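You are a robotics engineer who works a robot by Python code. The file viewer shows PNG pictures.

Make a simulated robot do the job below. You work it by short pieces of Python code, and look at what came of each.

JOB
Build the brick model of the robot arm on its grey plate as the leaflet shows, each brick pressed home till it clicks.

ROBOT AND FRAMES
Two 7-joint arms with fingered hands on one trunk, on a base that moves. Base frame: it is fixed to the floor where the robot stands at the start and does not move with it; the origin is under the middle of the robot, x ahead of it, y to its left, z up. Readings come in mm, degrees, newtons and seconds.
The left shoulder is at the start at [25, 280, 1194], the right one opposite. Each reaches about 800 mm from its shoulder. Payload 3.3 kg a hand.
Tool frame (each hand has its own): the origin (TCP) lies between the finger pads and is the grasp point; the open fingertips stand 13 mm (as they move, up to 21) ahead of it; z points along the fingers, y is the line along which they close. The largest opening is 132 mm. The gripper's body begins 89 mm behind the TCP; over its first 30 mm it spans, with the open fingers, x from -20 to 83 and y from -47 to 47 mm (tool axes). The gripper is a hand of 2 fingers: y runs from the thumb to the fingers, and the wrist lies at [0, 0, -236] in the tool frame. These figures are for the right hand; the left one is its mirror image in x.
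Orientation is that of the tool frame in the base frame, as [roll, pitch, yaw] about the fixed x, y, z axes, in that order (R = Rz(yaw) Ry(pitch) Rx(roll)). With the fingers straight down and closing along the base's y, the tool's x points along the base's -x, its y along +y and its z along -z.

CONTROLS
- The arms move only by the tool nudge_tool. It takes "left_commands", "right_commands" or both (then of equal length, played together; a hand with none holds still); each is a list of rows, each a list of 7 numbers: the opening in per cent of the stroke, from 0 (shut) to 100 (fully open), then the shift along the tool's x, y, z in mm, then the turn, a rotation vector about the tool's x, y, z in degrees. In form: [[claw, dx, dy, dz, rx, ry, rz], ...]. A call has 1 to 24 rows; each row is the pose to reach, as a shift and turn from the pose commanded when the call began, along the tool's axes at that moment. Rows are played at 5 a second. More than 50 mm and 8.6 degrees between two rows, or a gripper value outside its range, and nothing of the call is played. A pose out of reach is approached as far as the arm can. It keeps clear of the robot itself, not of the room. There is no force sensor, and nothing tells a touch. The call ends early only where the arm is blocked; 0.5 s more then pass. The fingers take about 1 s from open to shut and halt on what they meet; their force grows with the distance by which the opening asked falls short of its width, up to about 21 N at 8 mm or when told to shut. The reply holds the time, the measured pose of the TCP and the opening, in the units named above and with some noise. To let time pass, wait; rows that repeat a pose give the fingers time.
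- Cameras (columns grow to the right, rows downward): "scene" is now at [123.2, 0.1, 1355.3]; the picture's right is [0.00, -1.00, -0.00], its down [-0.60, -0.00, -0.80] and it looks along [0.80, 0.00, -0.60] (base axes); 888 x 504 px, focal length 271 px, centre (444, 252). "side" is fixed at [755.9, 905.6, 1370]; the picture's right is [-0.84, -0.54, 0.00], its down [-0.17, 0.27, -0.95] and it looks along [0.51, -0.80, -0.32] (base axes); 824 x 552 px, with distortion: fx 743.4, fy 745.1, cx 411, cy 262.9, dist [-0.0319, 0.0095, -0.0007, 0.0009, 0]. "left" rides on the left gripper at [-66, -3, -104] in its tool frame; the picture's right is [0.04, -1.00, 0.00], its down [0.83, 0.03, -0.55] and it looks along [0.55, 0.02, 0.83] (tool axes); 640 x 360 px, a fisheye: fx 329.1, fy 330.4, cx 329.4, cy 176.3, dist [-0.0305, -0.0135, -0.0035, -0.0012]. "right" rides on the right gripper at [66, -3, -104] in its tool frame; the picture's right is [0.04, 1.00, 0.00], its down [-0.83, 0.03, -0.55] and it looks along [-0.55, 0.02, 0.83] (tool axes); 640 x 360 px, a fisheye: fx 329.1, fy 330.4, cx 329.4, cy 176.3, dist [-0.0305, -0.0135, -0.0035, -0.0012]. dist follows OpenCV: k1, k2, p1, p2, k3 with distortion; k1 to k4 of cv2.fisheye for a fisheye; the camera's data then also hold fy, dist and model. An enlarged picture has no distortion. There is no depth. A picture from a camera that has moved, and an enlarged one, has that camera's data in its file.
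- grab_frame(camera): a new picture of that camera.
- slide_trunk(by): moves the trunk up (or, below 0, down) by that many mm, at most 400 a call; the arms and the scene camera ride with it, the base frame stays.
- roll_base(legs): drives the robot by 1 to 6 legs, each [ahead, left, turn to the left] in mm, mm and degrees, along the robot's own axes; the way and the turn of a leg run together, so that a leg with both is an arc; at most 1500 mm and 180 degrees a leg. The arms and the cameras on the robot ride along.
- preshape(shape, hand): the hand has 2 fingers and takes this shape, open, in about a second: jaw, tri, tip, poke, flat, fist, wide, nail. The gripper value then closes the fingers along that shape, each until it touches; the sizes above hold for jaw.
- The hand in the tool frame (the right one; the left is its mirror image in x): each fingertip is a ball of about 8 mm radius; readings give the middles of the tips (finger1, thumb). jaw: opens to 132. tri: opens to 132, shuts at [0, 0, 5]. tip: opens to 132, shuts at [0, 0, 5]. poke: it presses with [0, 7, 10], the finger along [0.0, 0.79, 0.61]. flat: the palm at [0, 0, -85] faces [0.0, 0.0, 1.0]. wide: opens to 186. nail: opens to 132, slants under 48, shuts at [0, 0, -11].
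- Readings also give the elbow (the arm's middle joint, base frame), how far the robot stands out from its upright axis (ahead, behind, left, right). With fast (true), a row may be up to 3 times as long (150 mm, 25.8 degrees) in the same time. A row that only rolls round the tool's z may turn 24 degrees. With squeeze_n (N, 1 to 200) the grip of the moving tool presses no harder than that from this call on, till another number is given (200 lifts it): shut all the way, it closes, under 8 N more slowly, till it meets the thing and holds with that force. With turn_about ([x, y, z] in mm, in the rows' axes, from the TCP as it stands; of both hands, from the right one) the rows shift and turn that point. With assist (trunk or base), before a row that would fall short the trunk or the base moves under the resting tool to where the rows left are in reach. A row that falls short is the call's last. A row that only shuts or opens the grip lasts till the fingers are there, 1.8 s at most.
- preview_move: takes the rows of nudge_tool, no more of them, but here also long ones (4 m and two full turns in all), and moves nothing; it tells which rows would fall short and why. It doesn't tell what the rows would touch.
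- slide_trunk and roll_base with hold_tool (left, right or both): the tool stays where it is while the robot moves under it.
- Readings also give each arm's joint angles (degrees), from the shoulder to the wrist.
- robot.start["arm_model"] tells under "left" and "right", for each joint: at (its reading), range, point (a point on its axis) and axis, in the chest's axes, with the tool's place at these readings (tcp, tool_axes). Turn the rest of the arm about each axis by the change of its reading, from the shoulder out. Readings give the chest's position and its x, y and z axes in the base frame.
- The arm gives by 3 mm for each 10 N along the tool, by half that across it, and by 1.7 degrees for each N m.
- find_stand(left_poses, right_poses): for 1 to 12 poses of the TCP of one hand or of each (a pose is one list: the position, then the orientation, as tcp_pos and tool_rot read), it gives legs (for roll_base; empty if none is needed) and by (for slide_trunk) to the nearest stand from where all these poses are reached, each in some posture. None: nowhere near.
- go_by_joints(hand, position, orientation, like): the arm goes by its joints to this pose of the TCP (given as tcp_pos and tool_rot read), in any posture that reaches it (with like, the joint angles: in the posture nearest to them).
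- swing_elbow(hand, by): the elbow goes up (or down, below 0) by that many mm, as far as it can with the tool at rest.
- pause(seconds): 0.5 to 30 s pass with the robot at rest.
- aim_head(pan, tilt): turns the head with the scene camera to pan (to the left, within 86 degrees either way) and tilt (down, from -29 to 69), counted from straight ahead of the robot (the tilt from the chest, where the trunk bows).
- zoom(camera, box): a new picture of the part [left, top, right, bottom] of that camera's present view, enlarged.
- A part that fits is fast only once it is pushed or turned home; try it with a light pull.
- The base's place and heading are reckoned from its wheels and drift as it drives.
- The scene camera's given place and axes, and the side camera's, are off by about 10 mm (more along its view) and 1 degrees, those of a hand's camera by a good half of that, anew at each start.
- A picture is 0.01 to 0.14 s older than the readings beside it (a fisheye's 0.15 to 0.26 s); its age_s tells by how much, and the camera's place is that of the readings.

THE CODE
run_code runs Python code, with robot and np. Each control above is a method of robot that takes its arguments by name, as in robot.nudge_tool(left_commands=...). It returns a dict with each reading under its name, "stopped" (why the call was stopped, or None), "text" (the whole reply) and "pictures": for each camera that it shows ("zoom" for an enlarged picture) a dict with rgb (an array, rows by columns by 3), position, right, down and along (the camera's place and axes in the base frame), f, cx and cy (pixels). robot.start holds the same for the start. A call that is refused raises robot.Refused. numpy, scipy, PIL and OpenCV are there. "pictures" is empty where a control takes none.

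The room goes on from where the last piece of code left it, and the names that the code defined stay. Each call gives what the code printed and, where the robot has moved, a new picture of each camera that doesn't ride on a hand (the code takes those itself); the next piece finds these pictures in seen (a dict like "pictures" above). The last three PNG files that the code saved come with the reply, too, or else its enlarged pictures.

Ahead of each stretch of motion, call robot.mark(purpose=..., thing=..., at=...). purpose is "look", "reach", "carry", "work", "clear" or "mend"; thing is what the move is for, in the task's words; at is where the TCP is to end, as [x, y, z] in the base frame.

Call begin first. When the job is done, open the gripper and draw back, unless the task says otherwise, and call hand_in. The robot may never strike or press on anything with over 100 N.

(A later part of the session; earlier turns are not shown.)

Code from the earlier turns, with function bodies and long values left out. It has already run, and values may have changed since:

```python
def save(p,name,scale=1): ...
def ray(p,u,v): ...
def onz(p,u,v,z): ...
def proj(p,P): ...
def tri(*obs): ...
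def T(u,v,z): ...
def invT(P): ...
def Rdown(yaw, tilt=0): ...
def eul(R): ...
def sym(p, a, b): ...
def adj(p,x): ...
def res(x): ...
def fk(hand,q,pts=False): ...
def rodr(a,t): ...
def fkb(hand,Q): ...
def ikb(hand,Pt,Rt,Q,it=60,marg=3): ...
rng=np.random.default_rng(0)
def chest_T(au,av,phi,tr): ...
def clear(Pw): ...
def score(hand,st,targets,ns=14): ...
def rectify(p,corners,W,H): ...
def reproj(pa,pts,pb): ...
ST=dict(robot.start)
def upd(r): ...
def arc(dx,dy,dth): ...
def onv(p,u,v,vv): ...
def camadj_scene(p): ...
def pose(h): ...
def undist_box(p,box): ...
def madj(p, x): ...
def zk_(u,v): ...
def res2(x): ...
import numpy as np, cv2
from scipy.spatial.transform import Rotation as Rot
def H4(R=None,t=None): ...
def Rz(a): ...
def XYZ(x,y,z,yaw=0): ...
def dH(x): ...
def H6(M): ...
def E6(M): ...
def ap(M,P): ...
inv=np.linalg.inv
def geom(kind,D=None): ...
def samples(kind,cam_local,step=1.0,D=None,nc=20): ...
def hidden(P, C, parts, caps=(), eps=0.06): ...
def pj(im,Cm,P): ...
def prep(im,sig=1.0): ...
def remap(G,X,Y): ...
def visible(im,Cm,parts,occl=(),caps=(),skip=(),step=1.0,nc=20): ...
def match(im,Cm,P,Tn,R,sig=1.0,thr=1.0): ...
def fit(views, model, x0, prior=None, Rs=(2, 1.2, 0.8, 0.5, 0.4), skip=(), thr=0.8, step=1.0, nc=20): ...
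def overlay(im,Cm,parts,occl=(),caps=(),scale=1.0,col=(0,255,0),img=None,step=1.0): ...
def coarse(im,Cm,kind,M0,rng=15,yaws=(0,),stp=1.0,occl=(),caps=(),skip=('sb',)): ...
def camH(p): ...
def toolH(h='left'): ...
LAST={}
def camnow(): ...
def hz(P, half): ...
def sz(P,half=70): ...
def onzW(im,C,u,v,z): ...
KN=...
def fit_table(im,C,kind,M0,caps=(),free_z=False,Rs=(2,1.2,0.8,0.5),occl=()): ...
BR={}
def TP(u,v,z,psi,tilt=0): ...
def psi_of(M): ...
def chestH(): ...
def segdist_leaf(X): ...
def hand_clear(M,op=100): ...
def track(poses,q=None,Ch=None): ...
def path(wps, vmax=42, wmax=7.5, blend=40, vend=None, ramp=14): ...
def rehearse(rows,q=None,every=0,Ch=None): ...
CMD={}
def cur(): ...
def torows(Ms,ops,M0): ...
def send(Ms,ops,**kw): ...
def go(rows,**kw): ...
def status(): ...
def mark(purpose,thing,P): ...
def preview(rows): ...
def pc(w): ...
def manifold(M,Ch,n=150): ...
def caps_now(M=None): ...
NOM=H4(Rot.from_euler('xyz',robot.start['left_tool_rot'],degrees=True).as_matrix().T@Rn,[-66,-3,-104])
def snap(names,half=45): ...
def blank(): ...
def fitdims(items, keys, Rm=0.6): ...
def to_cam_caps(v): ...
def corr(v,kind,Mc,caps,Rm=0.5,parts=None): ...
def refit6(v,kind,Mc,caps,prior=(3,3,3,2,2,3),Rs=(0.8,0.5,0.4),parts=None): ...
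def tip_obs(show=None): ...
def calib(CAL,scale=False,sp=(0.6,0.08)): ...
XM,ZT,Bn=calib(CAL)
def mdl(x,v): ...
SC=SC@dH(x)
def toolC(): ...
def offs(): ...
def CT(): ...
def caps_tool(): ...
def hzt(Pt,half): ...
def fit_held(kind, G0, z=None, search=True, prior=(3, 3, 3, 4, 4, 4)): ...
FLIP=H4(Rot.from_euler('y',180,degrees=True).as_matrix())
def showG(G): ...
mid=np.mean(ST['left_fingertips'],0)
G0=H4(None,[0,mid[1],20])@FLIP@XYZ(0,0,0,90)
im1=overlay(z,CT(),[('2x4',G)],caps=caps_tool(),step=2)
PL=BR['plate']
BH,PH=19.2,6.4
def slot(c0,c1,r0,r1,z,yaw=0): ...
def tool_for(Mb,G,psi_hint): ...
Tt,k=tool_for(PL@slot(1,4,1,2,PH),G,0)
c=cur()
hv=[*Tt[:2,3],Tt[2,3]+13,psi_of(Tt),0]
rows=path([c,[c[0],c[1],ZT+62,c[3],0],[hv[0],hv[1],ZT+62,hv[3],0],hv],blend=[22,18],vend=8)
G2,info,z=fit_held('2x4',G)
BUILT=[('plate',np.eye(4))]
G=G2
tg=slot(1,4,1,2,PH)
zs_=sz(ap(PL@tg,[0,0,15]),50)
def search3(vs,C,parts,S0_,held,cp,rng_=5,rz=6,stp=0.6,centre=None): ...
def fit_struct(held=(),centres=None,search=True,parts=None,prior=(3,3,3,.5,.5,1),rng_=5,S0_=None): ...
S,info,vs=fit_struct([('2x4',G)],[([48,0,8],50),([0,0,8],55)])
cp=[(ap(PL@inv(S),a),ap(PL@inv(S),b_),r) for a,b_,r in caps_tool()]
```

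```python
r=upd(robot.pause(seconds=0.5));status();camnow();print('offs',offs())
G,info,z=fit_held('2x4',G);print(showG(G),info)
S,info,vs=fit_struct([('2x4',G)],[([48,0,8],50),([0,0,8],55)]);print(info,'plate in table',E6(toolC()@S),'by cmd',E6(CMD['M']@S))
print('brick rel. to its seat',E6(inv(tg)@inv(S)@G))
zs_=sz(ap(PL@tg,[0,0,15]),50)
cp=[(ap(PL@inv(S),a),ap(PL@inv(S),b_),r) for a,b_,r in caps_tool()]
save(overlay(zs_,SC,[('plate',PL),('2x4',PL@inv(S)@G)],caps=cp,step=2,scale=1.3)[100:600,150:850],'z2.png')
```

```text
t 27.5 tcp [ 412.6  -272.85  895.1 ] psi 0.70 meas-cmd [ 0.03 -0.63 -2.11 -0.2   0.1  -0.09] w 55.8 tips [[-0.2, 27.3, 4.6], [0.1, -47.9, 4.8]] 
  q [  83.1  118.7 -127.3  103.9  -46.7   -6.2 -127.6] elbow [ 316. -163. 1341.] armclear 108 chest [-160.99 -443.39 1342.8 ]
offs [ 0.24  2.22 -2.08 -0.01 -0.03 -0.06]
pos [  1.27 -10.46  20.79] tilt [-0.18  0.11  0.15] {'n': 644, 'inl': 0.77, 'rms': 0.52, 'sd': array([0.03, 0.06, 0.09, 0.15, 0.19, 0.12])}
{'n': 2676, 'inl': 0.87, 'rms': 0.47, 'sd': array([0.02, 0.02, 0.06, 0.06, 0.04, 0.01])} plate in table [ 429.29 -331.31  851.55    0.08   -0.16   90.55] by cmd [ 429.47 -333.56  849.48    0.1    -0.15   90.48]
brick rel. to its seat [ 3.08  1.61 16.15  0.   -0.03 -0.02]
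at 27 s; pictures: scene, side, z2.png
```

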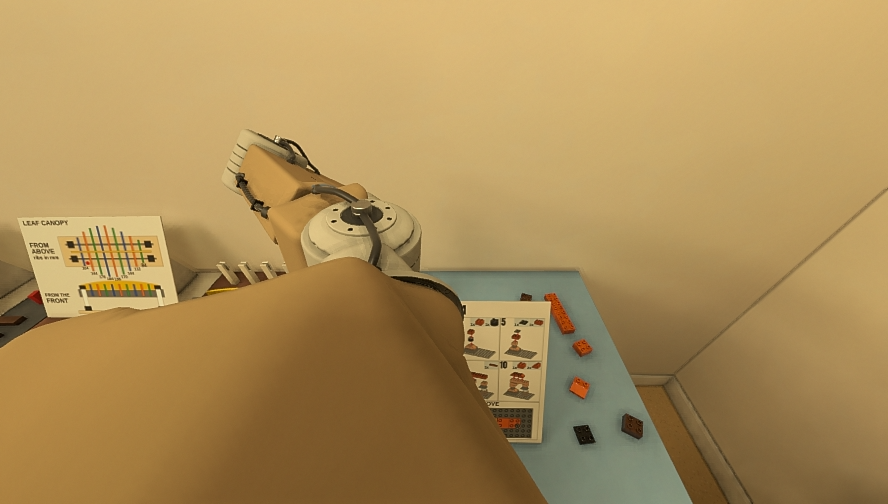

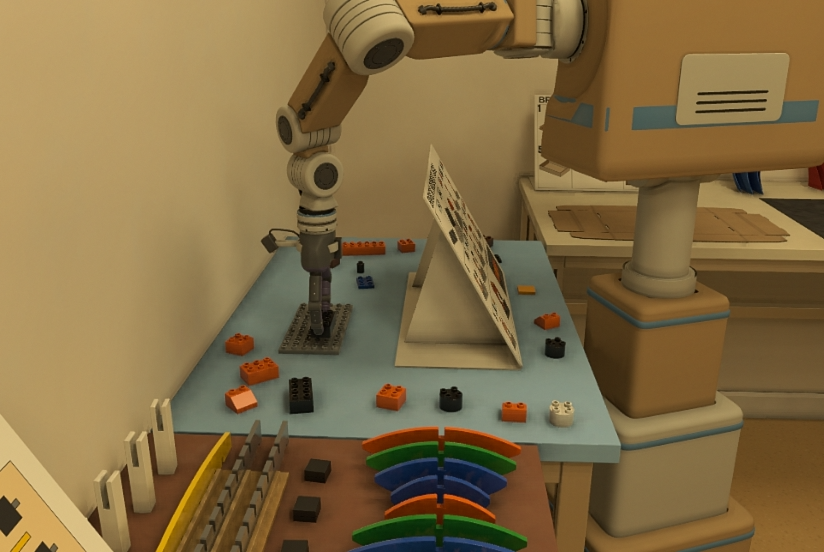

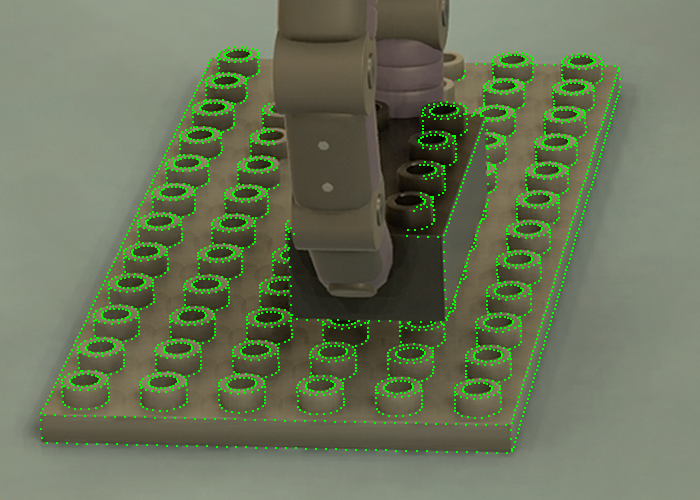

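```python
def interp(A,B,s):
    return H4((Rot.from_matrix(A[:3,:3])*Rot.from_rotvec(s*Rot.from_matrix(A[:3,:3].T@B[:3,:3]).as_rotvec())).as_matrix(),A[:3,3]*(1-s)+B[:3,3]*s)
def ease(Ms,ops):
    A=Ms[-2] if len(Ms)>1 else CMD['M'];B=Ms[-1]
    return list(Ms[:-1])+[interp(A,B,s) for s in(0.72,0.94,0.99,1)],list(ops)+[ops[-1]]*3
def goe(rows,**kw): return send(*ease([TP(*r[:4],r[5]) for r in rows],[r[4] for r in rows]),**kw)
def seat_cmd(S,G,tg,dz): return CMD['M']@S@H4(None,[0,0,dz])@tg@inv(G)
def measure(kind,G,tg,cen,show=True,S0_=None):
    camnow();G,i1,z=fit_held(kind,G);S,i2,vs=fit_struct([(kind,G)],cen,S0_=S0_)
    print('held',showG(G),i1['inl'],i1['n'],'| struct',i2['inl'],i2['n'],'by cmd',E6(CMD['M']@S),'by reading',E6(toolC()@S)[:3]);print('  brick rel. to seat',E6(inv(tg)@inv(S)@G))
    LAST.update(vs=vs,z=z);return G,S
mark('carry','black 2x4 brick',seat_cmd(S,G,tg,0)[:3,3])
A=seat_cmd(S,G,tg,11);B=seat_cmd(S,G,tg,6.5)
send(*ease([A,B],[0,0]));status()
cen=[([48,0,8],50),([0,0,8],55)]
G,S=measure('2x4',G,tg,cen);blank()
```

```text
t 28.5 tcp [ 413.42 -274.45  884.8 ] psi 0.70 meas-cmd [ 0.81  0.81 -1.48 -0.23  0.1  -0.07] w 55.8 tips [[-0.2, 27.3, 4.6], [0.1, -47.9, 4.8]] 
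  q [  84.3  116.9 -130.5  102.5  -44.5   -6.3 -127.2] elbow [ 322. -166. 1337.] armclear 108 chest [-161.04 -443.48 1342.8 ]
held pos [  1.25 -10.45  20.76] tilt [-0.18  0.11  0.14] 0.75 644 | struct 0.89 2481 by cmd [ 430.3  -334.46  849.29    0.08   -0.07   90.49] by reading [ 430.02 -333.55  850.68]
  brick rel. to seat [ 0.89  0.79  6.79  0.03 -0.08 -0.01]
at 29 s; pictures: scene, side
```

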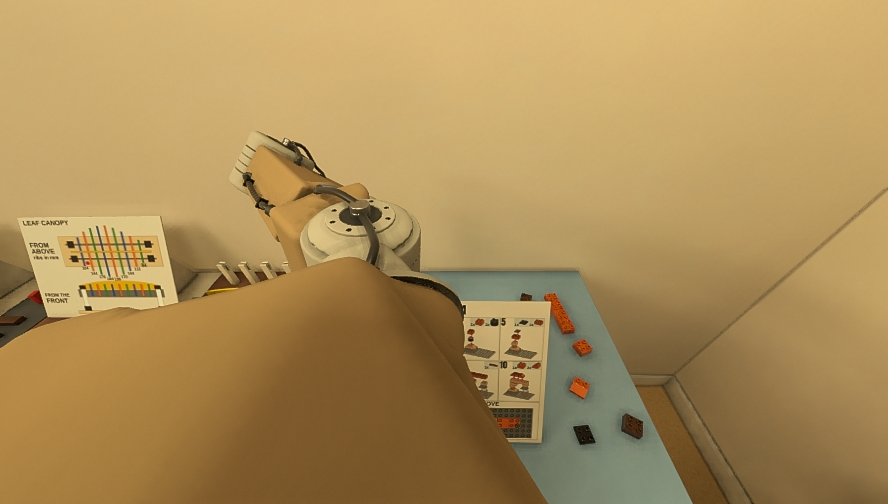

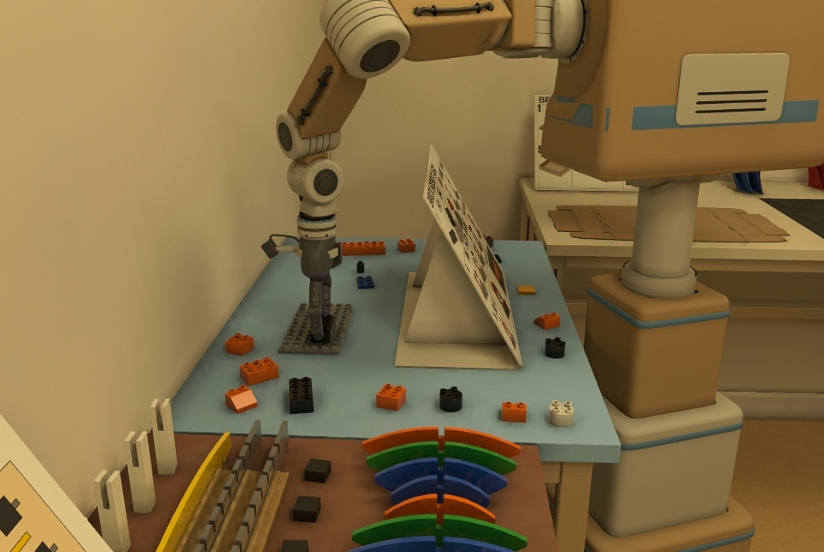

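```python
Ms=[seat_cmd(S,G,tg,d) for d in(6.0,5.2,3.5,1.5,-0.5,-2.5)]
mark('work','black 2x4 brick',Ms[-1][:3,3]);SEAT=seat_cmd(S,G,tg,0);S_free=CMD['M']@S
send(*ease(Ms,[0]*len(Ms)));status()
G,S=measure('2x4',G,tg,cen);print('arm give',H6(inv(CMD['M'])@S_free@inv(S)))
def side_show(kind,Mb,name='z2.png',half=46,ov=True,extra=()):
    z=sz(ap(PL@Mb,[0,0,8]),half);cp=[(ap(PL@inv(S),a),ap(PL@inv(S),b_),r) for a,b_,r in caps_tool()]
    img=(255*(z['rgb']/255.)**0.6).astype(np.uint8)
    if ov: img=overlay(z,SC,[(kind,PL@Mb)],[(k,PL@m) for k,m in BUILT],caps=cp,step=3,img=img)
    save(img[100:450,180:640],name,2);return z
z=side_show('2x4',tg)
```

```text
t 30.4 tcp [ 412.66 -275.4   881.4 ] psi 0.80 meas-cmd [ 2.34  0.7  -7.39  0.19 -0.07 -0.16] w 56.4 tips [[0.1, 25.9, 4.3], [0.5, -47.2, 3.7]] 
  q [  84.8  116.  -132.2  101.1  -43.    -5.6 -127.5] elbow [ 323. -169. 1335.] armclear 109 chest [-163.6  -444.79 1343.6 ]
held pos [  1.34 -10.55  19.1 ] tilt [-0.47  0.3   0.07] 0.75 633 | struct 0.88 2433 by cmd [ 429.69 -333.52  844.13    0.2    -0.28   90.52] by reading [ 428.76 -332.07  852.24]
  brick rel. to seat [-0.98 -0.5   4.12  0.07 -0.08  0.05]
arm give [-0.56 -0.84 -4.92  0.21 -0.12  0.03]
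at 30 s; pictures: scene, side, z2.png
```

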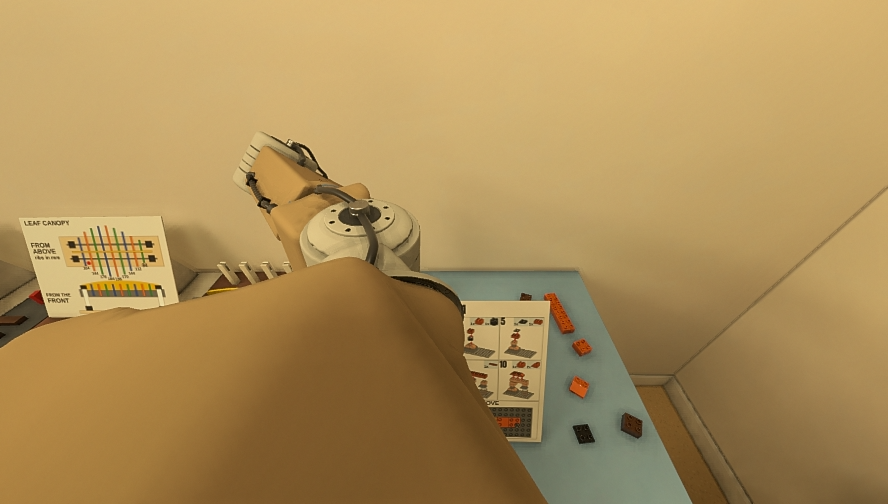

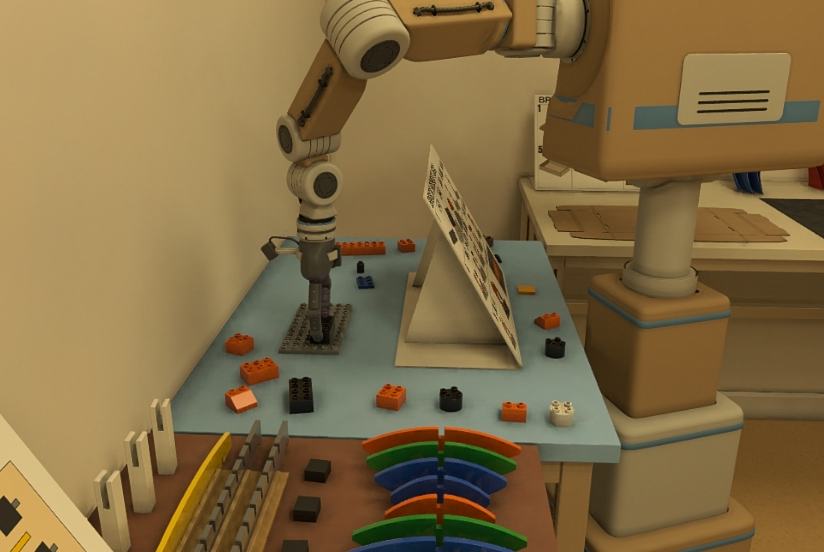

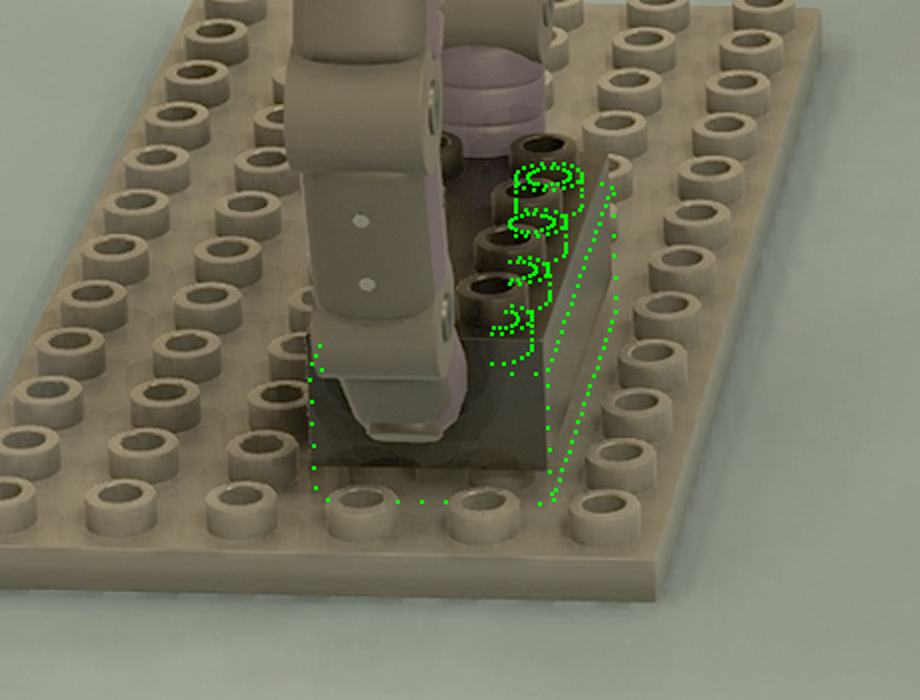

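```python
def shifted(M,dx,dy,dz,dyaw=0,about=None):
    d=PL[:3,:3]@[dx,dy,dz];c=M[:3,3] if about is None else about
    return H4(None,d+c)@XYZ(0,0,0,dyaw)@H4(None,-c)@M
Ms=[shifted(SEAT,0,0,2),shifted(SEAT,0.3,0.15,4.2),shifted(SEAT,0.98,0.5,4.2),shifted(SEAT,0.98,0.5,3.2)]
mark('work','black 2x4 brick',Ms[-1][:3,3])
send(*ease(Ms,[0]*len(Ms)));status()
G,S=measure('2x4',G,tg,cen)
z=side_show('2x4',tg)
```

```text
t 31.9 tcp [ 413.21 -275.25  882.9 ] psi 0.70 meas-cmd [ 1.3  -0.12 -3.19 -0.21  0.03 -0.06] w 56.0 tips [[0.1, 25.9, 4.3], [0.5, -47.2, 3.7]] 
  q [  84.1  116.3 -131.3  102.   -43.4   -6.1 -127.1] elbow [ 322. -171. 1336.] armclear 108 chest [-162.05 -443.03 1344.3 ]
held pos [  1.32 -10.47  20.42] tilt [-0.4   0.35  0.21] 0.77 635 | struct 0.88 2471 by cmd [ 429.81 -333.55  849.1     0.08   -0.03   90.5 ] by reading [ 429.09 -331.52  851.16]
  brick rel. to seat [ 0.05  0.08  3.76  0.25 -0.26 -0.07]
at 32 s; pictures: scene, side, z2.png
```

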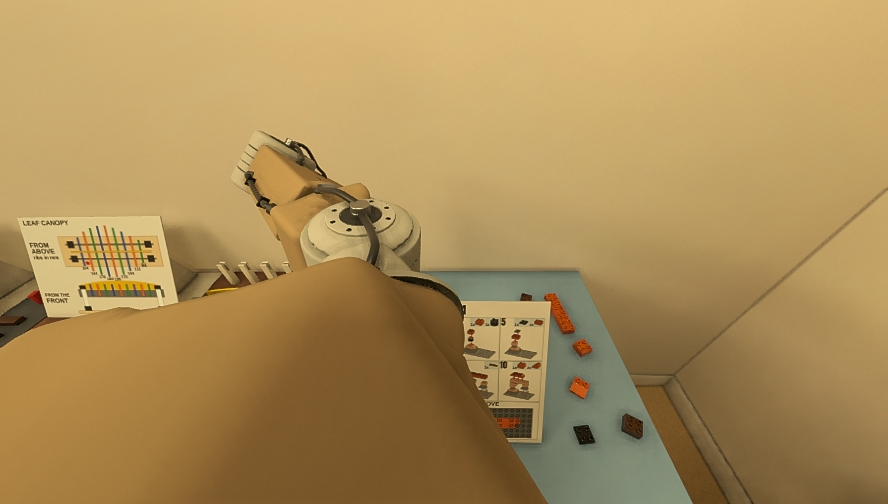

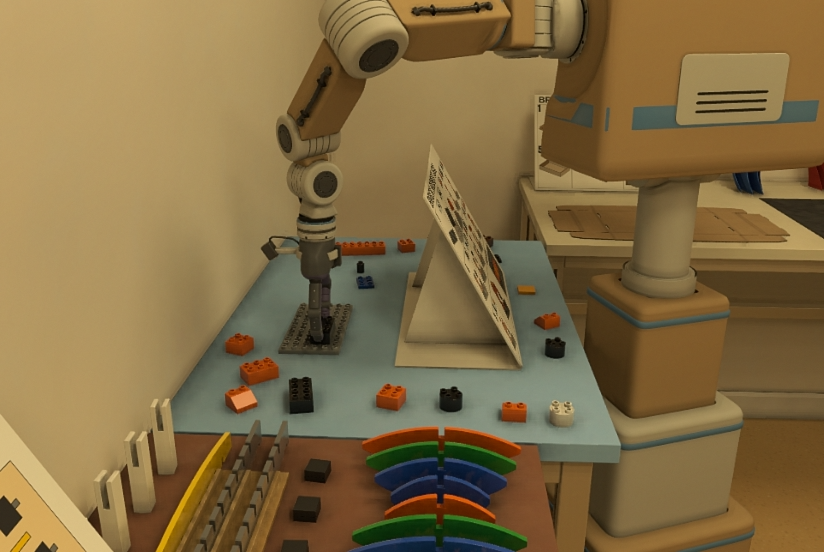

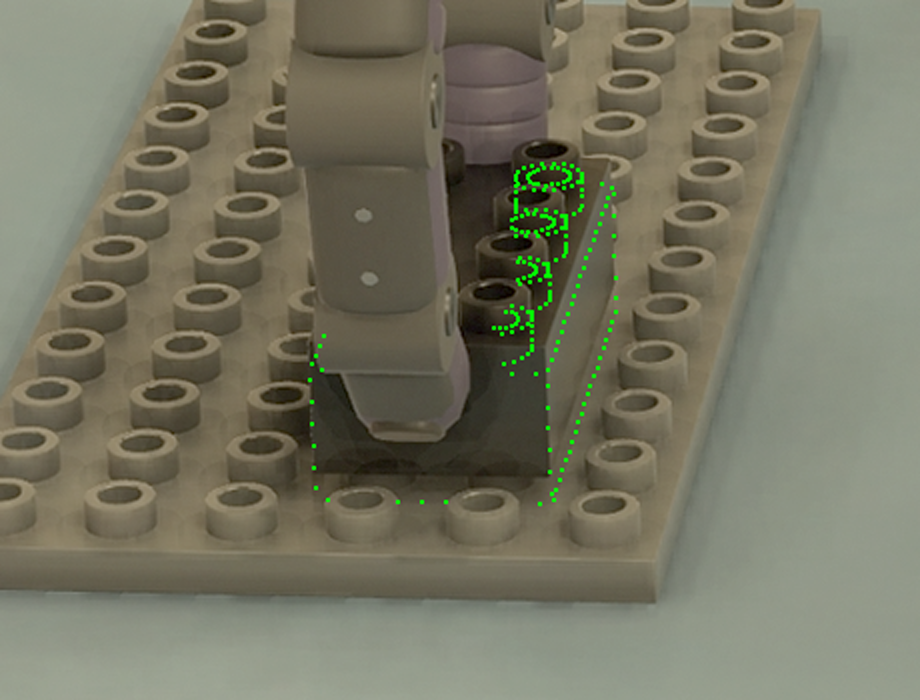

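```python
SEAT=shifted(SEAT,0.95,0.45,0)
Ms=[shifted(SEAT,0,0,d) for d in(1.5,-0.5,-2.5,-4)]
mark('work','black 2x4 brick',Ms[-1][:3,3])
send(*ease(Ms,[0]*len(Ms)));status()
G,S=measure('2x4',G,tg,cen)
z=side_show('2x4',tg)
```

```text
t 33.4 tcp [ 413.61 -273.3   878.9 ] psi 0.70 meas-cmd [ 0.92  1.85 -6.39 -0.01 -0.17 -0.06] w 56.2 tips [[0.1, 25.9, 4.3], [0.5, -47.2, 3.7]] 
  q [  84.5  115.8 -132.7  101.   -42.    -5.6 -127.5] elbow [ 327. -168. 1336.] armclear 109 chest [-162.81 -443.98 1344.3 ]
held pos [  1.93 -10.42  19.13] tilt [-0.83  2.11  0.3 ] 0.76 638 | struct 0.88 2457 by cmd [ 429.32 -333.55  843.93    0.19   -0.29   90.49] by reading [ 429.17 -331.79  850.84]
  brick rel. to seat [ 0.1   0.19  2.78  1.89 -0.43 -0.16]
at 33 s; pictures: scene, side, z2.png
```

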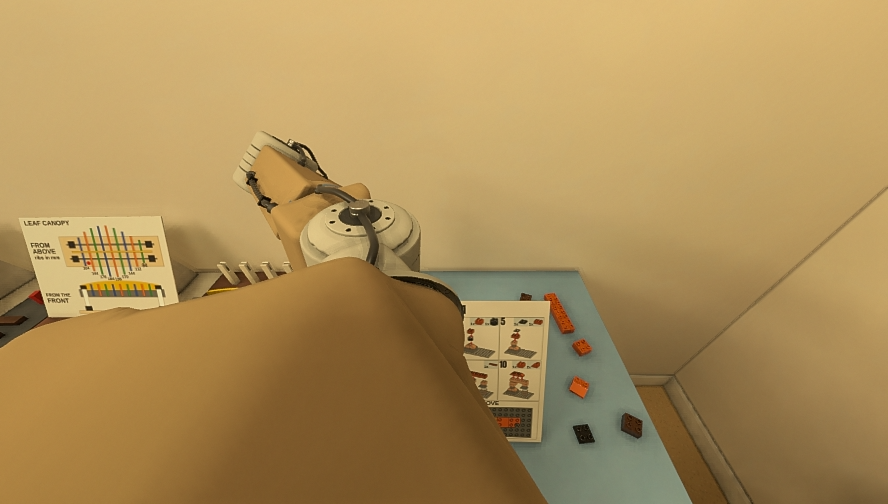

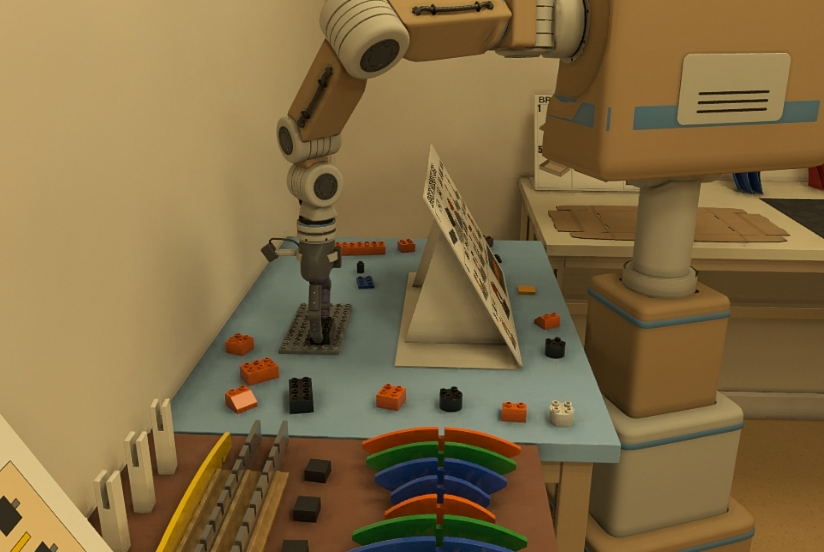

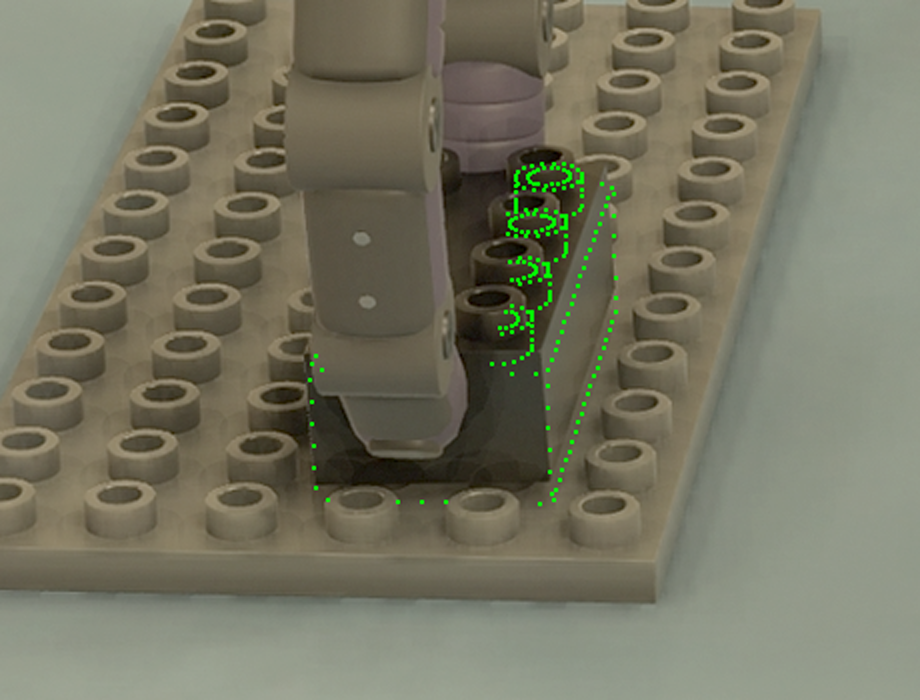

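```python
Ms=[shifted(SEAT,0,y,d) for y,d in((0.3,-5.3),(0.6,-6.6),(0.8,-8))]
mark('work','black 2x4 brick',Ms[-1][:3,3])
send(*ease(Ms,[0]*len(Ms)));status()
G,S=measure('2x4',G,tg,cen)
z=side_show('2x4',tg)
```

```text
t 34.9 tcp [ 413.73 -275.54  876.5 ] psi 0.70 meas-cmd [ 0.03 -0.4  -7.99  0.09 -0.17 -0.06] w 56.2 tips [[0.0, 26.6, 5.1], [0.5, -47.2, 3.7]] 
  q [  87.6  115.9 -135.2   99.9  -42.4   -6.1 -128.4] elbow [ 321. -167. 1334.] armclear 108 chest [-164.05 -442.71 1346.2 ]
held pos [  1.7  -10.16  19.03] tilt [-0.55  0.68  0.19] 0.64 635 | struct 0.89 2465 by cmd [ 429.08 -333.2   843.17    0.27   -0.34   90.5 ] by reading [ 428.98 -331.98  851.04]
  brick rel. to seat [ 0.01  0.51 -0.43  0.38 -0.1  -0.06]
at 35 s; pictures: scene, side, z2.png
```

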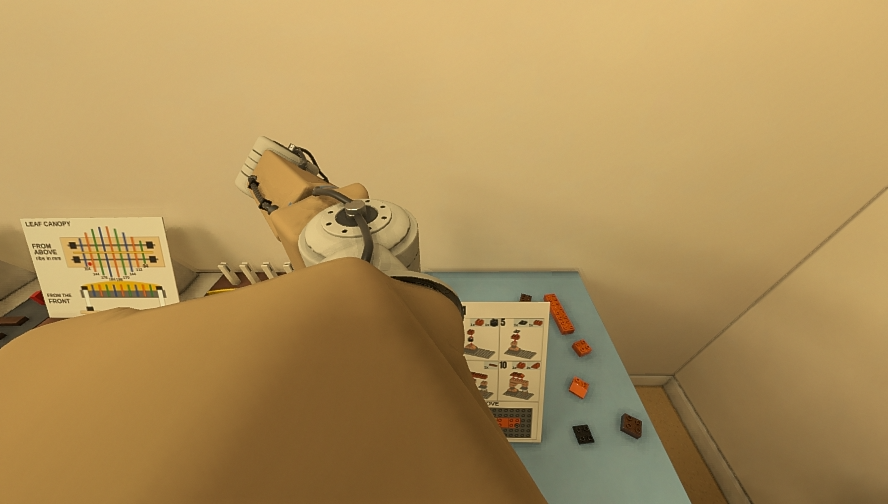

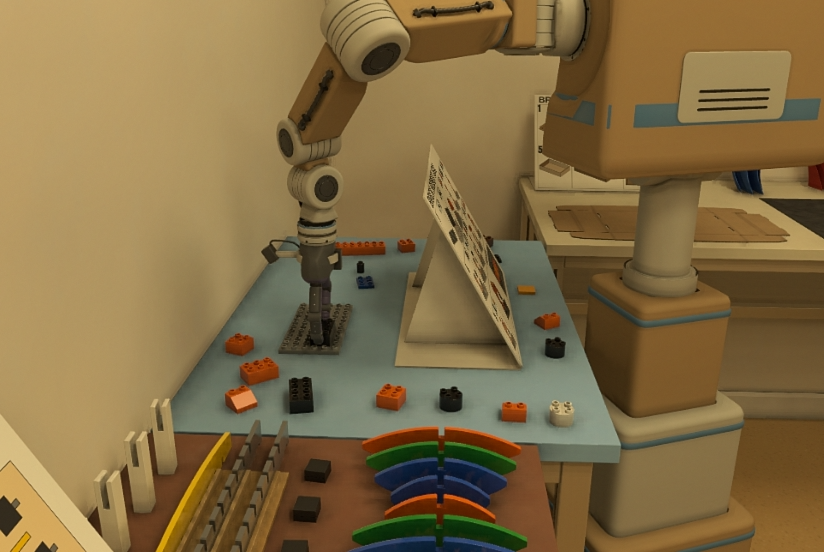

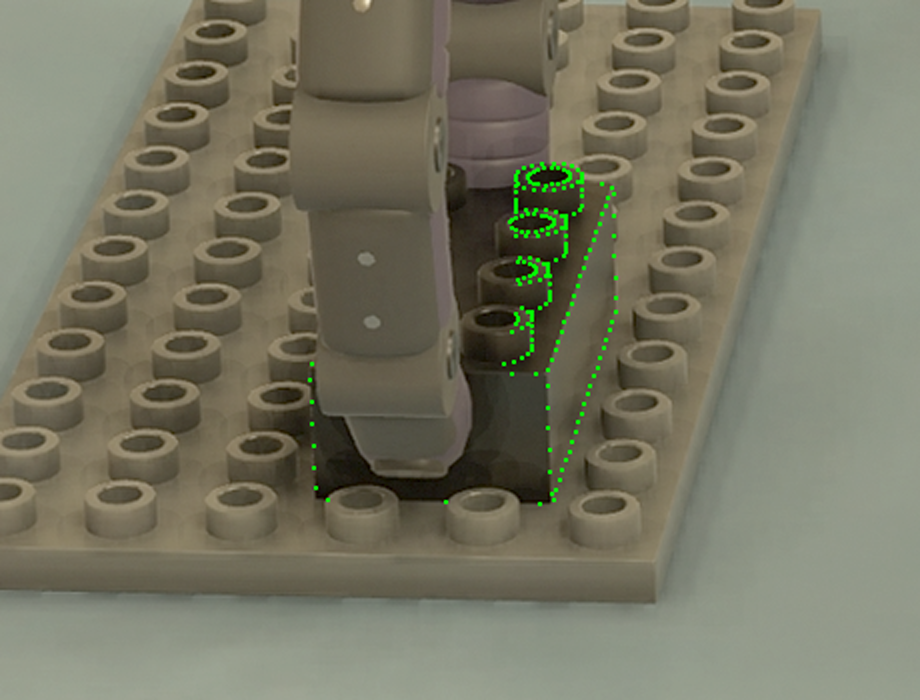

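```python
Ms=[shifted(SEAT,0,y,d) for y,d in((0.5,-4),(0.2,0),(0.1,2))]
mark('work','black 2x4 brick',Ms[-1][:3,3])
send(*ease(Ms,[0]*len(Ms)));status()
G,S=measure('2x4',G,tg,cen)
z=side_show('2x4',tg)
b=BR['b2x4A'][:3,3];c=cur()
r1=path([c,[c[0],c[1]-3,ZT+75,c[3],pc(88)],[b[0],b[1],ZT+80,12.4,pc(88)],[b[0],b[1],ZT+18,12.4,pc(88)]],blend=25)
rehearse(r1,every=2);preview(r1)
for nm,P,ps in [('b2x4A',(410,-87,872),12),('slopeA',(490,-71,872),135),('o2x3',(485,-154,872),36),('o2x2A',(538,-242,872),70),('slopeB',(120,-66,872),86),('brndA',(205,-86,872),113),('o2x2B',(286,-89,872),73)]:
    Q,El,cl=manifold(TP(*P,ps),chestH(),200);o=np.argsort(np.sign(Q[:,1]-90)*1000+Q[:,4]);print(nm,len(Q))
    for i in o[np.linspace(0,len(o)-1,min(7,len(o))).astype(int)]: print('    ',np.round(Q[i]),np.round(El[i]),round(cl[i]))
```

```text
t 36.2 tcp [ 412.33 -274.99  880.9 ] psi 0.70 meas-cmd [ 2.13  0.19 -2.39 -0.21  0.13 -0.06] w 56.1 tips [[0.0, 26.6, 5.1], [0.5, -47.2, 3.7]] 
  q [  86.4  116.3 -133.3  101.2  -43.6   -6.5 -127.7] elbow [ 322. -168. 1335.] armclear 110 chest [-159.87 -443.44 1346.5 ]
held pos [  2.1  -10.13  20.53] tilt [-0.38  1.73  0.12] 0.68 641 | struct 0.85 2474 by cmd [ 429.3  -333.17  851.47    1.26   -0.16   90.52] by reading [ 428.77 -330.9   854.06]
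  brick rel. to seat [-0.01  0.52 -0.37  0.44 -0.11 -0.01]
rows 9 ikerr 0.0 armclear 112 handclear 113 q [  92.  131. -141.   73.  -41.   12. -150.] elbow [ 265. -117. 1317.]
    [ 414. -276.  892.    1.] [  85.  117. -130.  103.  -46.   -7. -127.] 0 112
    [ 414. -237.  929.    3.] [  80.  126. -119.  105.  -52.   -3. -130.] 0 117
    [ 412. -156.  931.    8.] [  79.  133. -123.   95.  -48.    4. -140.] 0 120
    [411. -88. 911.  12.] [  83.  134. -132.   80.  -44.   12. -148.] 0 138
    [411. -88. 871.  12.] [  92.  131. -141.   73.  -41.   12. -150.] 0 115
preview: every row is in reach
b2x4A 117
     [-55.  33.  80.  57. -82. -30. 173.] [ 217. -128. 1209.] 52
     [-50.  86. -83.  72.  44.  10. -88.] [ 370. -234. 1314.] 121
     [   3.   84. -145.   70.   52.    6.  -82.] [ 373. -246. 1297.] 122
     [  89.  130. -144.   74.  -36.   13. -147.] [ 271. -120. 1326.] 116
     [ 92.  95. 140.  74.  38.  13. -93.] [ 366. -225. 1323.] 121
     [159.  94.  65.  72.  47.   9. -86.] [ 371. -239. 1307.] 121
     [168.  94.  54.  71.  48.   8. -85.] [ 372. -241. 1305.] 122
slopeA 111
     [ -40.   52.  107.   13.  -55.  -58. -116.] [ 303. -178. 1229.] 56
     [-52.  65.   9.  22. -53.  33. -46.] [ 333. -200. 1251.] 72
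     [-45.  71. -85.  27.  50.  33.  56.] [ 332. -194. 1259.] 80
     [-44.  68. -88.  19.  54.  34.  62.] [ 320. -187. 1247.] 79
     [110. 105. 145.  45.  20.  38.  25.] [ 343. -196. 1293.] 80
     [135. 109.  95.  27.  50.  33.  56.] [ 332. -194. 1259.] 80
     [166. 120. -45.  14.  55. -60. 131.] [ 338. -226. 1226.] 68
o2x3 118
     [ -47.   49.   67.   46.  -78.  -27. -156.] [ 290. -171. 1220.] 45
     [ -58.   53.   53.   52.  -71.   -9. -144.] [ 298. -163. 1248.] 74
     [ 96.  87. 145.  67.  32.  20. -59.] [ 384. -266. 1323.] 85
     [ 139.  134. -104.   43.  -81.  -39. -163.] [ 286. -178. 1205.] 28
     [  42.   95. -145.   69.   15.   24.  -72.] [ 375. -242. 1337.] 85
     [ -12.   92. -100.   68.   24.   22.  -65.] [ 381. -256. 1331.] 85
     [-64.  92. -53.  67.  29.  21. -61.] [ 383. -262. 1326.] 85
o2x2A 133
     [ -26.   60.   50.   34.  -76.  -30. -119.] [ 342. -236. 1224.] 29
     [139.  87. 136.  64.  -6.  28. -40.] [ 388. -276. 1330.] 32
     [127.  86. 145.  64.  -2.  29. -37.] [ 389. -281. 1331.] 32
     [ 168.  132.  -96.   38.  -73.  -72. -143.] [ 317. -250. 1175.] 19
     [  52.   92. -126.   63.  -17.   27.  -49.] [ 383. -262. 1326.] 32
     [-53.  94. -35.  64.  -2.  29. -37.] [ 390. -281. 1331.] 32
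     [-64.  96. -29.  64.   3.  29. -33.] [ 391. -288. 1331.] 32
slopeB 106
     [  -5.   -6.  145.  106.   27. -108.   75.] [  78. -322. 1058.] 40
     [-64.  60. -84. 102.  64. -18. -62.] [ 283. -141. 1268.] 89
     [ -16.  -13.  124.  102.   65. -113.   58.] [  36. -287. 1074.] 38
     [ -37.   57. -124.   99.   80.  -28.  -55.] [ 286. -171. 1214.] 37
     [ 88. 130. 143. 105.  40. -10. -73.] [ 242. -103. 1332.] 120
     [138. 121.  65. 100.  76. -25. -56.] [ 287. -164. 1226.] 51
     [145. 124.  52.  98.  82. -29. -54.] [ 285. -174. 1208.] 31
brndA 91
     [-63.  -8.  81. 100. -82. -29. -85.] [  11. -123. 1209.] 65
     [-64.  -7.  79. 100. -81. -28. -84.] [  11. -122. 1212.] 65
     [-62.  75. -80. 104.  55. -16. -22.] [ 336. -186. 1293.] 65
     [ -16.   69. -142.  101.   73.  -24.  -14.] [ 340. -221. 1237.] 45
     [ 86. 112. 145. 106.  40. -11. -29.] [ 313. -154. 1332.] 65
     [136. 105.  77. 103.  61. -18. -19.] [ 340. -198. 1275.] 63
     [167. 112.  33. 101.  76. -25. -13.] [ 339. -225. 1229.] 42
o2x2B 91
     [ -62.    8.   78.   90.  -82.  -27. -118.] [  90. -105. 1209.] 62
     [ -64.    9.   76.   90.  -80.  -26. -117.] [  90. -102. 1214.] 62
     [-52.  84. -87.  96.  50.  -8. -47.] [ 362. -221. 1308.] 62
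     [  -4.   80. -145.   95.   60.  -13.  -42.] [ 366. -240. 1281.] 62
     [ 87. 100. 142.  97.  42.  -5. -51.] [ 354. -203. 1328.] 62
     [161.  98.  55.  96.  56. -11. -44.] [ 365. -232. 1293.] 62
     [168.  99.  46.  95.  57. -11. -43.] [ 366. -235. 1288.] 62
at 36 s; pictures: scene, side, z2.png
```

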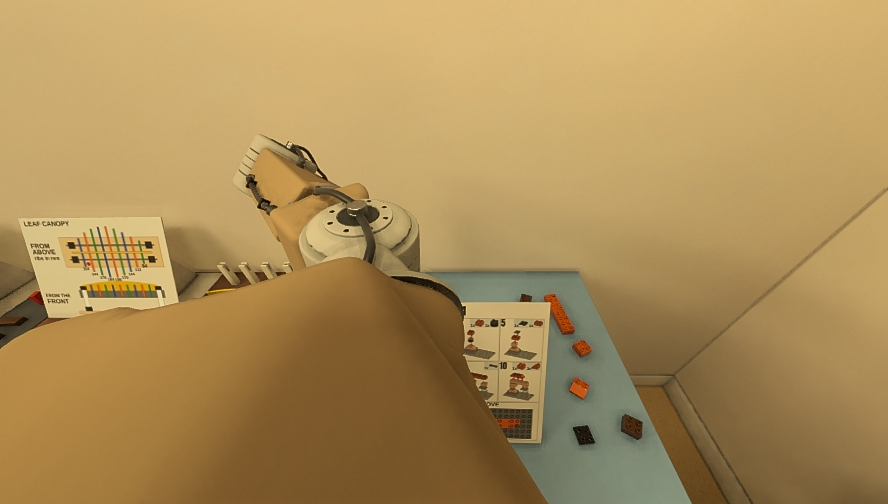

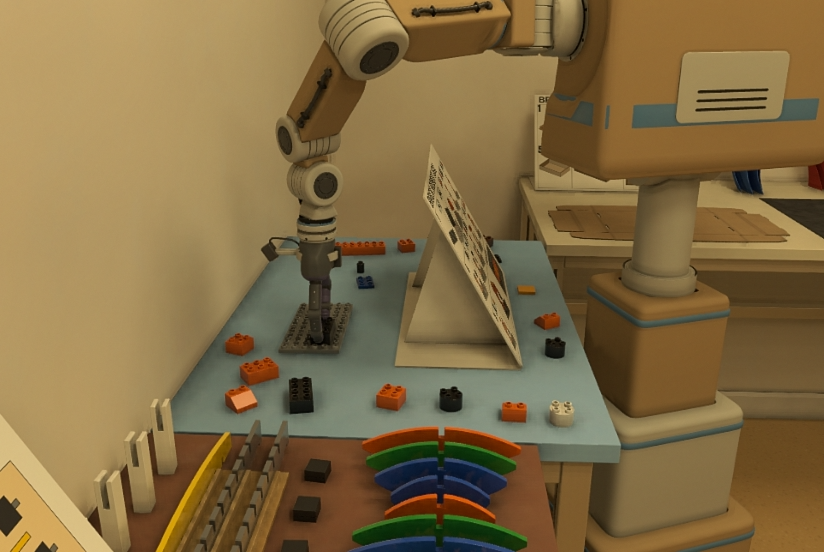

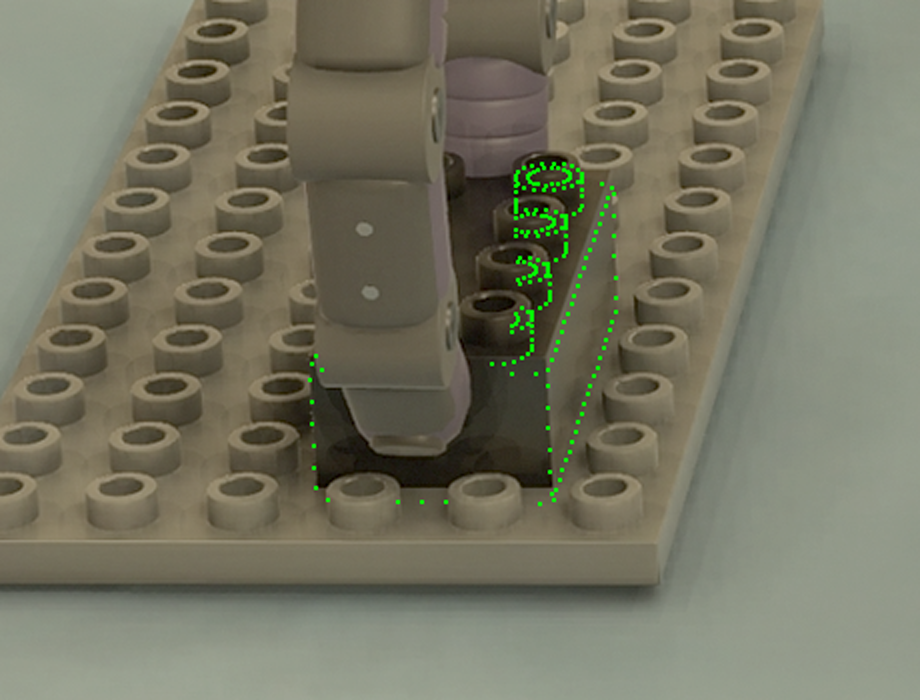

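```python
mark('clear','black 2x4 brick',shifted(SEAT,0,0,30)[:3,3])
M=shifted(SEAT,0.1,0.1,-1.0)
send([shifted(SEAT,0.1,0.1,0.3),M,M],[0,0,pc(86)]);status()
BUILT.append(('2x4',tg))
def side_plate(parts=None,half=75,caps=None):
    global PL
    parts=parts or BUILT;z=sz(ap(PL,[15,0,15]),half);cp=caps_now(toolH()) if caps is None else caps
    f=lambda x,v:(SC,H4(None,[x[0],x[1],0])@PL@XYZ(0,0,0,x[2]),parts,(),cp)
    best=None
    for x0 in [(0,0,0),(0,4,0),(0,-4,0),(0,8,0),(0,-8,0),(0,12,0),(3,0,0),(-3,0,0),(6,0,0),(-6,0,0),(9,0,0),(-9,0,0)]:
        x,info=fit([z],f,np.array(x0,float),prior=np.array([10,10,5.]),Rs=(2,1.2,0.8,0.6),step=2,nc=12)
        if best is None or info['inl']>best[1]['inl']: best=(x,info)
        if info['inl']>0.8: break
    x,info=best;PL=f(x,0)[1];print('plate moved',x,'inl',info['inl'],'now',E6(PL));return z
z=side_plate();save(overlay(z,SC,[(k,PL@m) for k,m in BUILT],caps=caps_now(toolH()),step=3),'z1.png')
```

```text
t 37.8 tcp [ 413.01 -273.76  876.7 ] psi 0.70 meas-cmd [ 1.44  1.3  -1.19 -0.21  0.13 -0.06] w 88.0 tips [[-0.5, 50.9, 5.2], [0.4, -52.0, 4.7]] 
  q [  86.8  115.9 -134.4  100.6  -42.8   -6.3 -127.9] elbow [ 323. -170. 1332.] armclear 110 chest [-160.09 -443.43 1346.5 ]
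plate moved [-0.07  1.21  0.05] inl 0.88 now [ 427.99 -329.39  852.9     0.      0.     90.62]
at 38 s; pictures: scene, side, z1.png
```

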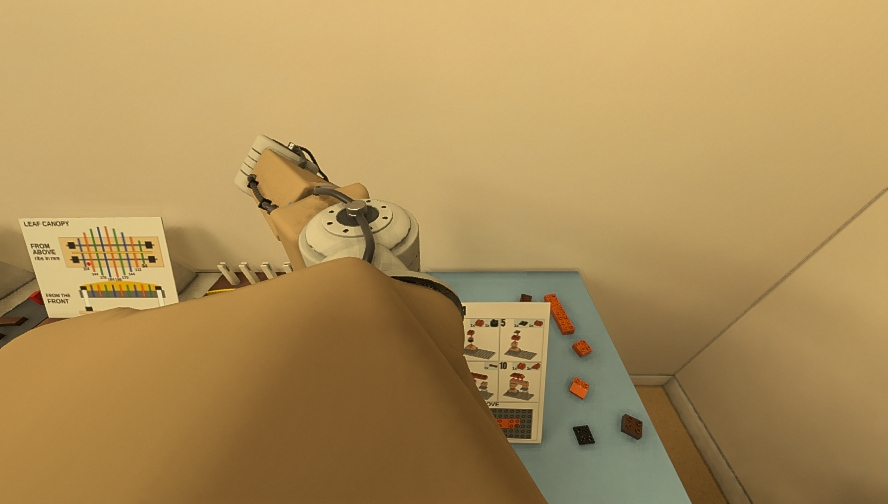

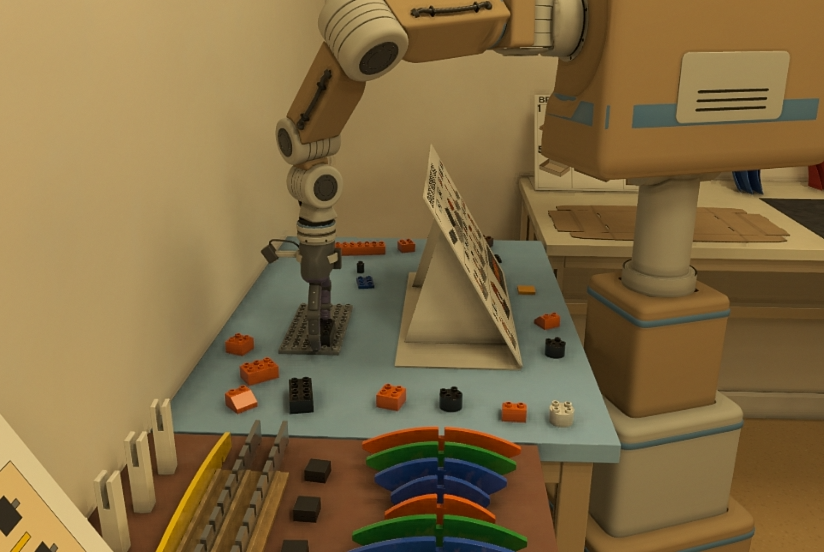

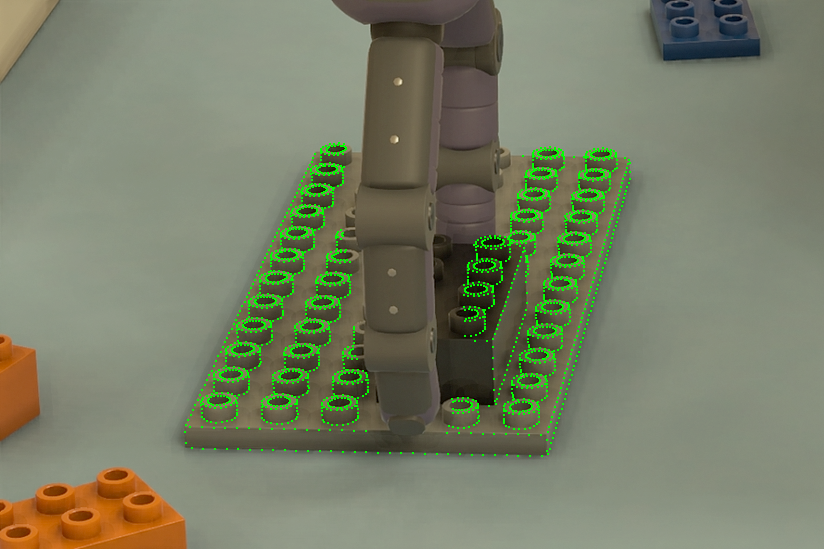

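```python
def jpath(q0,q1,Ch=None,n=21):
    Ch=chestH() if Ch is None else Ch;Q=q0+np.linspace(0,1,n)[:,None]*(q1-q0);t,R,P,A=fkb('left',Q)
    Ms=[Ch@H4(R[i],t[i]) for i in range(n)];X=np.array([M[:3,3] for M in Ms]);d=X[-1]-X[0];s=np.clip((X-X[0])@d/max(d@d,1e-9),0,1)
    return dict(dev=np.linalg.norm(X-X[0]-s[:,None]*d,axis=1).max(),zmin=X[:,2].min(),arm=clear(ap(Ch,P)).min(),hand=min(hand_clear(M,CMD['op']) for M in Ms),tilt=max(np.degrees(np.arccos(-M[2,2])) for M in Ms),X=X)
c=cur();up=path([c,[c[0],c[1],ZT+80,c[3],c[4]]]);q0=rehearse(up)
b=BR['b2x4A'][:3,3];Q,El,cl=manifold(TP(b[0],b[1],ZT+80,12.4),chestH(),400)
k=(Q[:,2]<0)&(cl>60);Q=Q[k];o=np.argsort(Q[:,0])
for i in o[np.linspace(0,len(o)-1,14).astype(int)]:
    j=jpath(q0,Q[i]);print(np.round(Q[i]),{a:round(float(x)) for a,x in j.items() if a!='X'})
```

```text
rows 4 ikerr 0.0 armclear 111 handclear 113 q [  80.  122. -117.  108.  -55.   -5. -126.] elbow [ 310. -151. 1356.]
[-64.  94. -83.  80.  58.   7. -85.] {'dev': 91, 'zmin': 908, 'arm': 115, 'hand': 48, 'tilt': 13}
[-60.  94. -87.  80.  57.   7. -85.] {'dev': 88, 'zmin': 908, 'arm': 117, 'hand': 51, 'tilt': 12}
[ -36.   95. -107.   81.   54.    9.  -87.] {'dev': 72, 'zmin': 910, 'arm': 119, 'hand': 65, 'tilt': 10}
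[ -11.   96. -128.   82.   50.   11.  -90.] {'dev': 56, 'zmin': 903, 'arm': 119, 'hand': 84, 'tilt': 8}
[  11.  100. -142.   83.   42.   14.  -95.] {'dev': 45, 'zmin': 895, 'arm': 117, 'hand': 100, 'tilt': 5}
[  18.  102. -145.   84.   38.   16.  -97.] {'dev': 42, 'zmin': 894, 'arm': 115, 'hand': 105, 'tilt': 4}
[  44.  115. -145.   87.    8.   21. -115.] {'dev': 32, 'zmin': 901, 'arm': 112, 'hand': 113, 'tilt': 2}
[  48.  117. -144.   87.    3.   21. -118.] {'dev': 30, 'zmin': 904, 'arm': 113, 'hand': 113, 'tilt': 2}
[  66.  128. -135.   86.  -26.   19. -135.] {'dev': 17, 'zmin': 916, 'arm': 119, 'hand': 113, 'tilt': 3}
[  76.  134. -129.   84.  -41.   15. -144.] {'dev': 10, 'zmin': 924, 'arm': 119, 'hand': 108, 'tilt': 2}
[  85.  138. -123.   81.  -55.    9. -153.] {'dev': 15, 'zmin': 932, 'arm': 119, 'hand': 99, 'tilt': 1}
[  90.  140. -119.   79.  -61.    5. -157.] {'dev': 24, 'zmin': 933, 'arm': 119, 'hand': 93, 'tilt': 1}
[  96.  142. -115.   77.  -68.    0. -161.] {'dev': 35, 'zmin': 933, 'arm': 119, 'hand': 86, 'tilt': 3}
[ 107.  145. -105.   72.  -81.  -12. -169.] {'dev': 64, 'zmin': 933, 'arm': 117, 'hand': 68, 'tilt': 7}
at 38 s; pictures: none, as the robot has not moved
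```

```python
OFFC=np.array([1.3,-3.0,-3.5])   # commanded frame minus table frame, near the plate
def look_brick(name,rng_=7):
    camnow();kind=KN[name];g=geom(kind);B=inv(toolC())@BR[name];C=CT();cp=caps_tool()
    z=hz(ap(BR[name],[0,0,g['h']/2]),max(g['a'],g['b'])+20)
    B=search3([z],C,[(kind,np.eye(4))],B,(),cp,rng_,stp=0.7)
    c=H4(None,[0,0,g['h']*0.7]);f=lambda x,v:(C,B@c@dH(x)@inv(c),[(kind,np.eye(4))],(),cp)
    x,info=fit([z],f,np.zeros(6),prior=np.array([3,3,3,.15,.15,4]),Rs=(1.5,1.0,0.7,0.5,0.4));B=f(x,0)[1]
    print(name,'inl',info['inl'],info['n'],'by cmd',E6(CMD['M']@B),'stored',E6(BR[name])[[0,1,2,5]]);LAST['z']=z
    save(cv2.resize(overlay(z,C,[(kind,B)],caps=cp,step=2),(448,448),interpolation=cv2.INTER_AREA),'z1.png');return B
def grasp_pose(B,psi,hz_=14.0,off=(0,0),k=None):
    Mb=CMD['M']@B;yaw=E6(Mb)[5];ps=yaw+90*round((psi-yaw)/90);P=ap(Mb,[off[0],off[1],hz_+5])
    return [*P,ps]
b=BR['b2x4A'][:3,3];c=cur();o=pc(86)
rows=path([c,[c[0],c[1],ZT+62,c[3],o],[b[0],b[1],ZT+62,12.4,o],[b[0],b[1]-2,ZT+44,12.4,o]],blend=[16,20],vend=10);rehearse(rows)
mark('reach','second black 2x4 brick',[b[0],b[1],ZT+19]);goe(rows);status()
B=look_brick('b2x4A')
```

```text
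rows 9 ikerr 0.0 armclear 111 handclear 113 q [  85.  132. -136.   78.  -41.   12. -147.] elbow [ 263. -114. 1342.]
t 40.3 tcp [408.73 -88.54 899.2 ] psi 12.20 meas-cmd [ 1.72  1.44 -2.3  -0.2   0.1   0.2 ] w 87.9 tips [[-0.5, 50.9, 5.2], [0.4, -52.0, 4.7]] 
  q [  82.8  132.4 -135.2   79.   -40.5   13.3 -146.9] elbow [ 257. -115. 1350.] armclear 131 chest [-160.95 -442.5  1342.1 ]
b2x4A inl 0.76 728 by cmd [413.17 -90.74 848.42  -0.02  -0.01 102.42] stored [410.72 -87.57 852.9  102.41]
at 40 s; pictures: scene, side, z1.png
```

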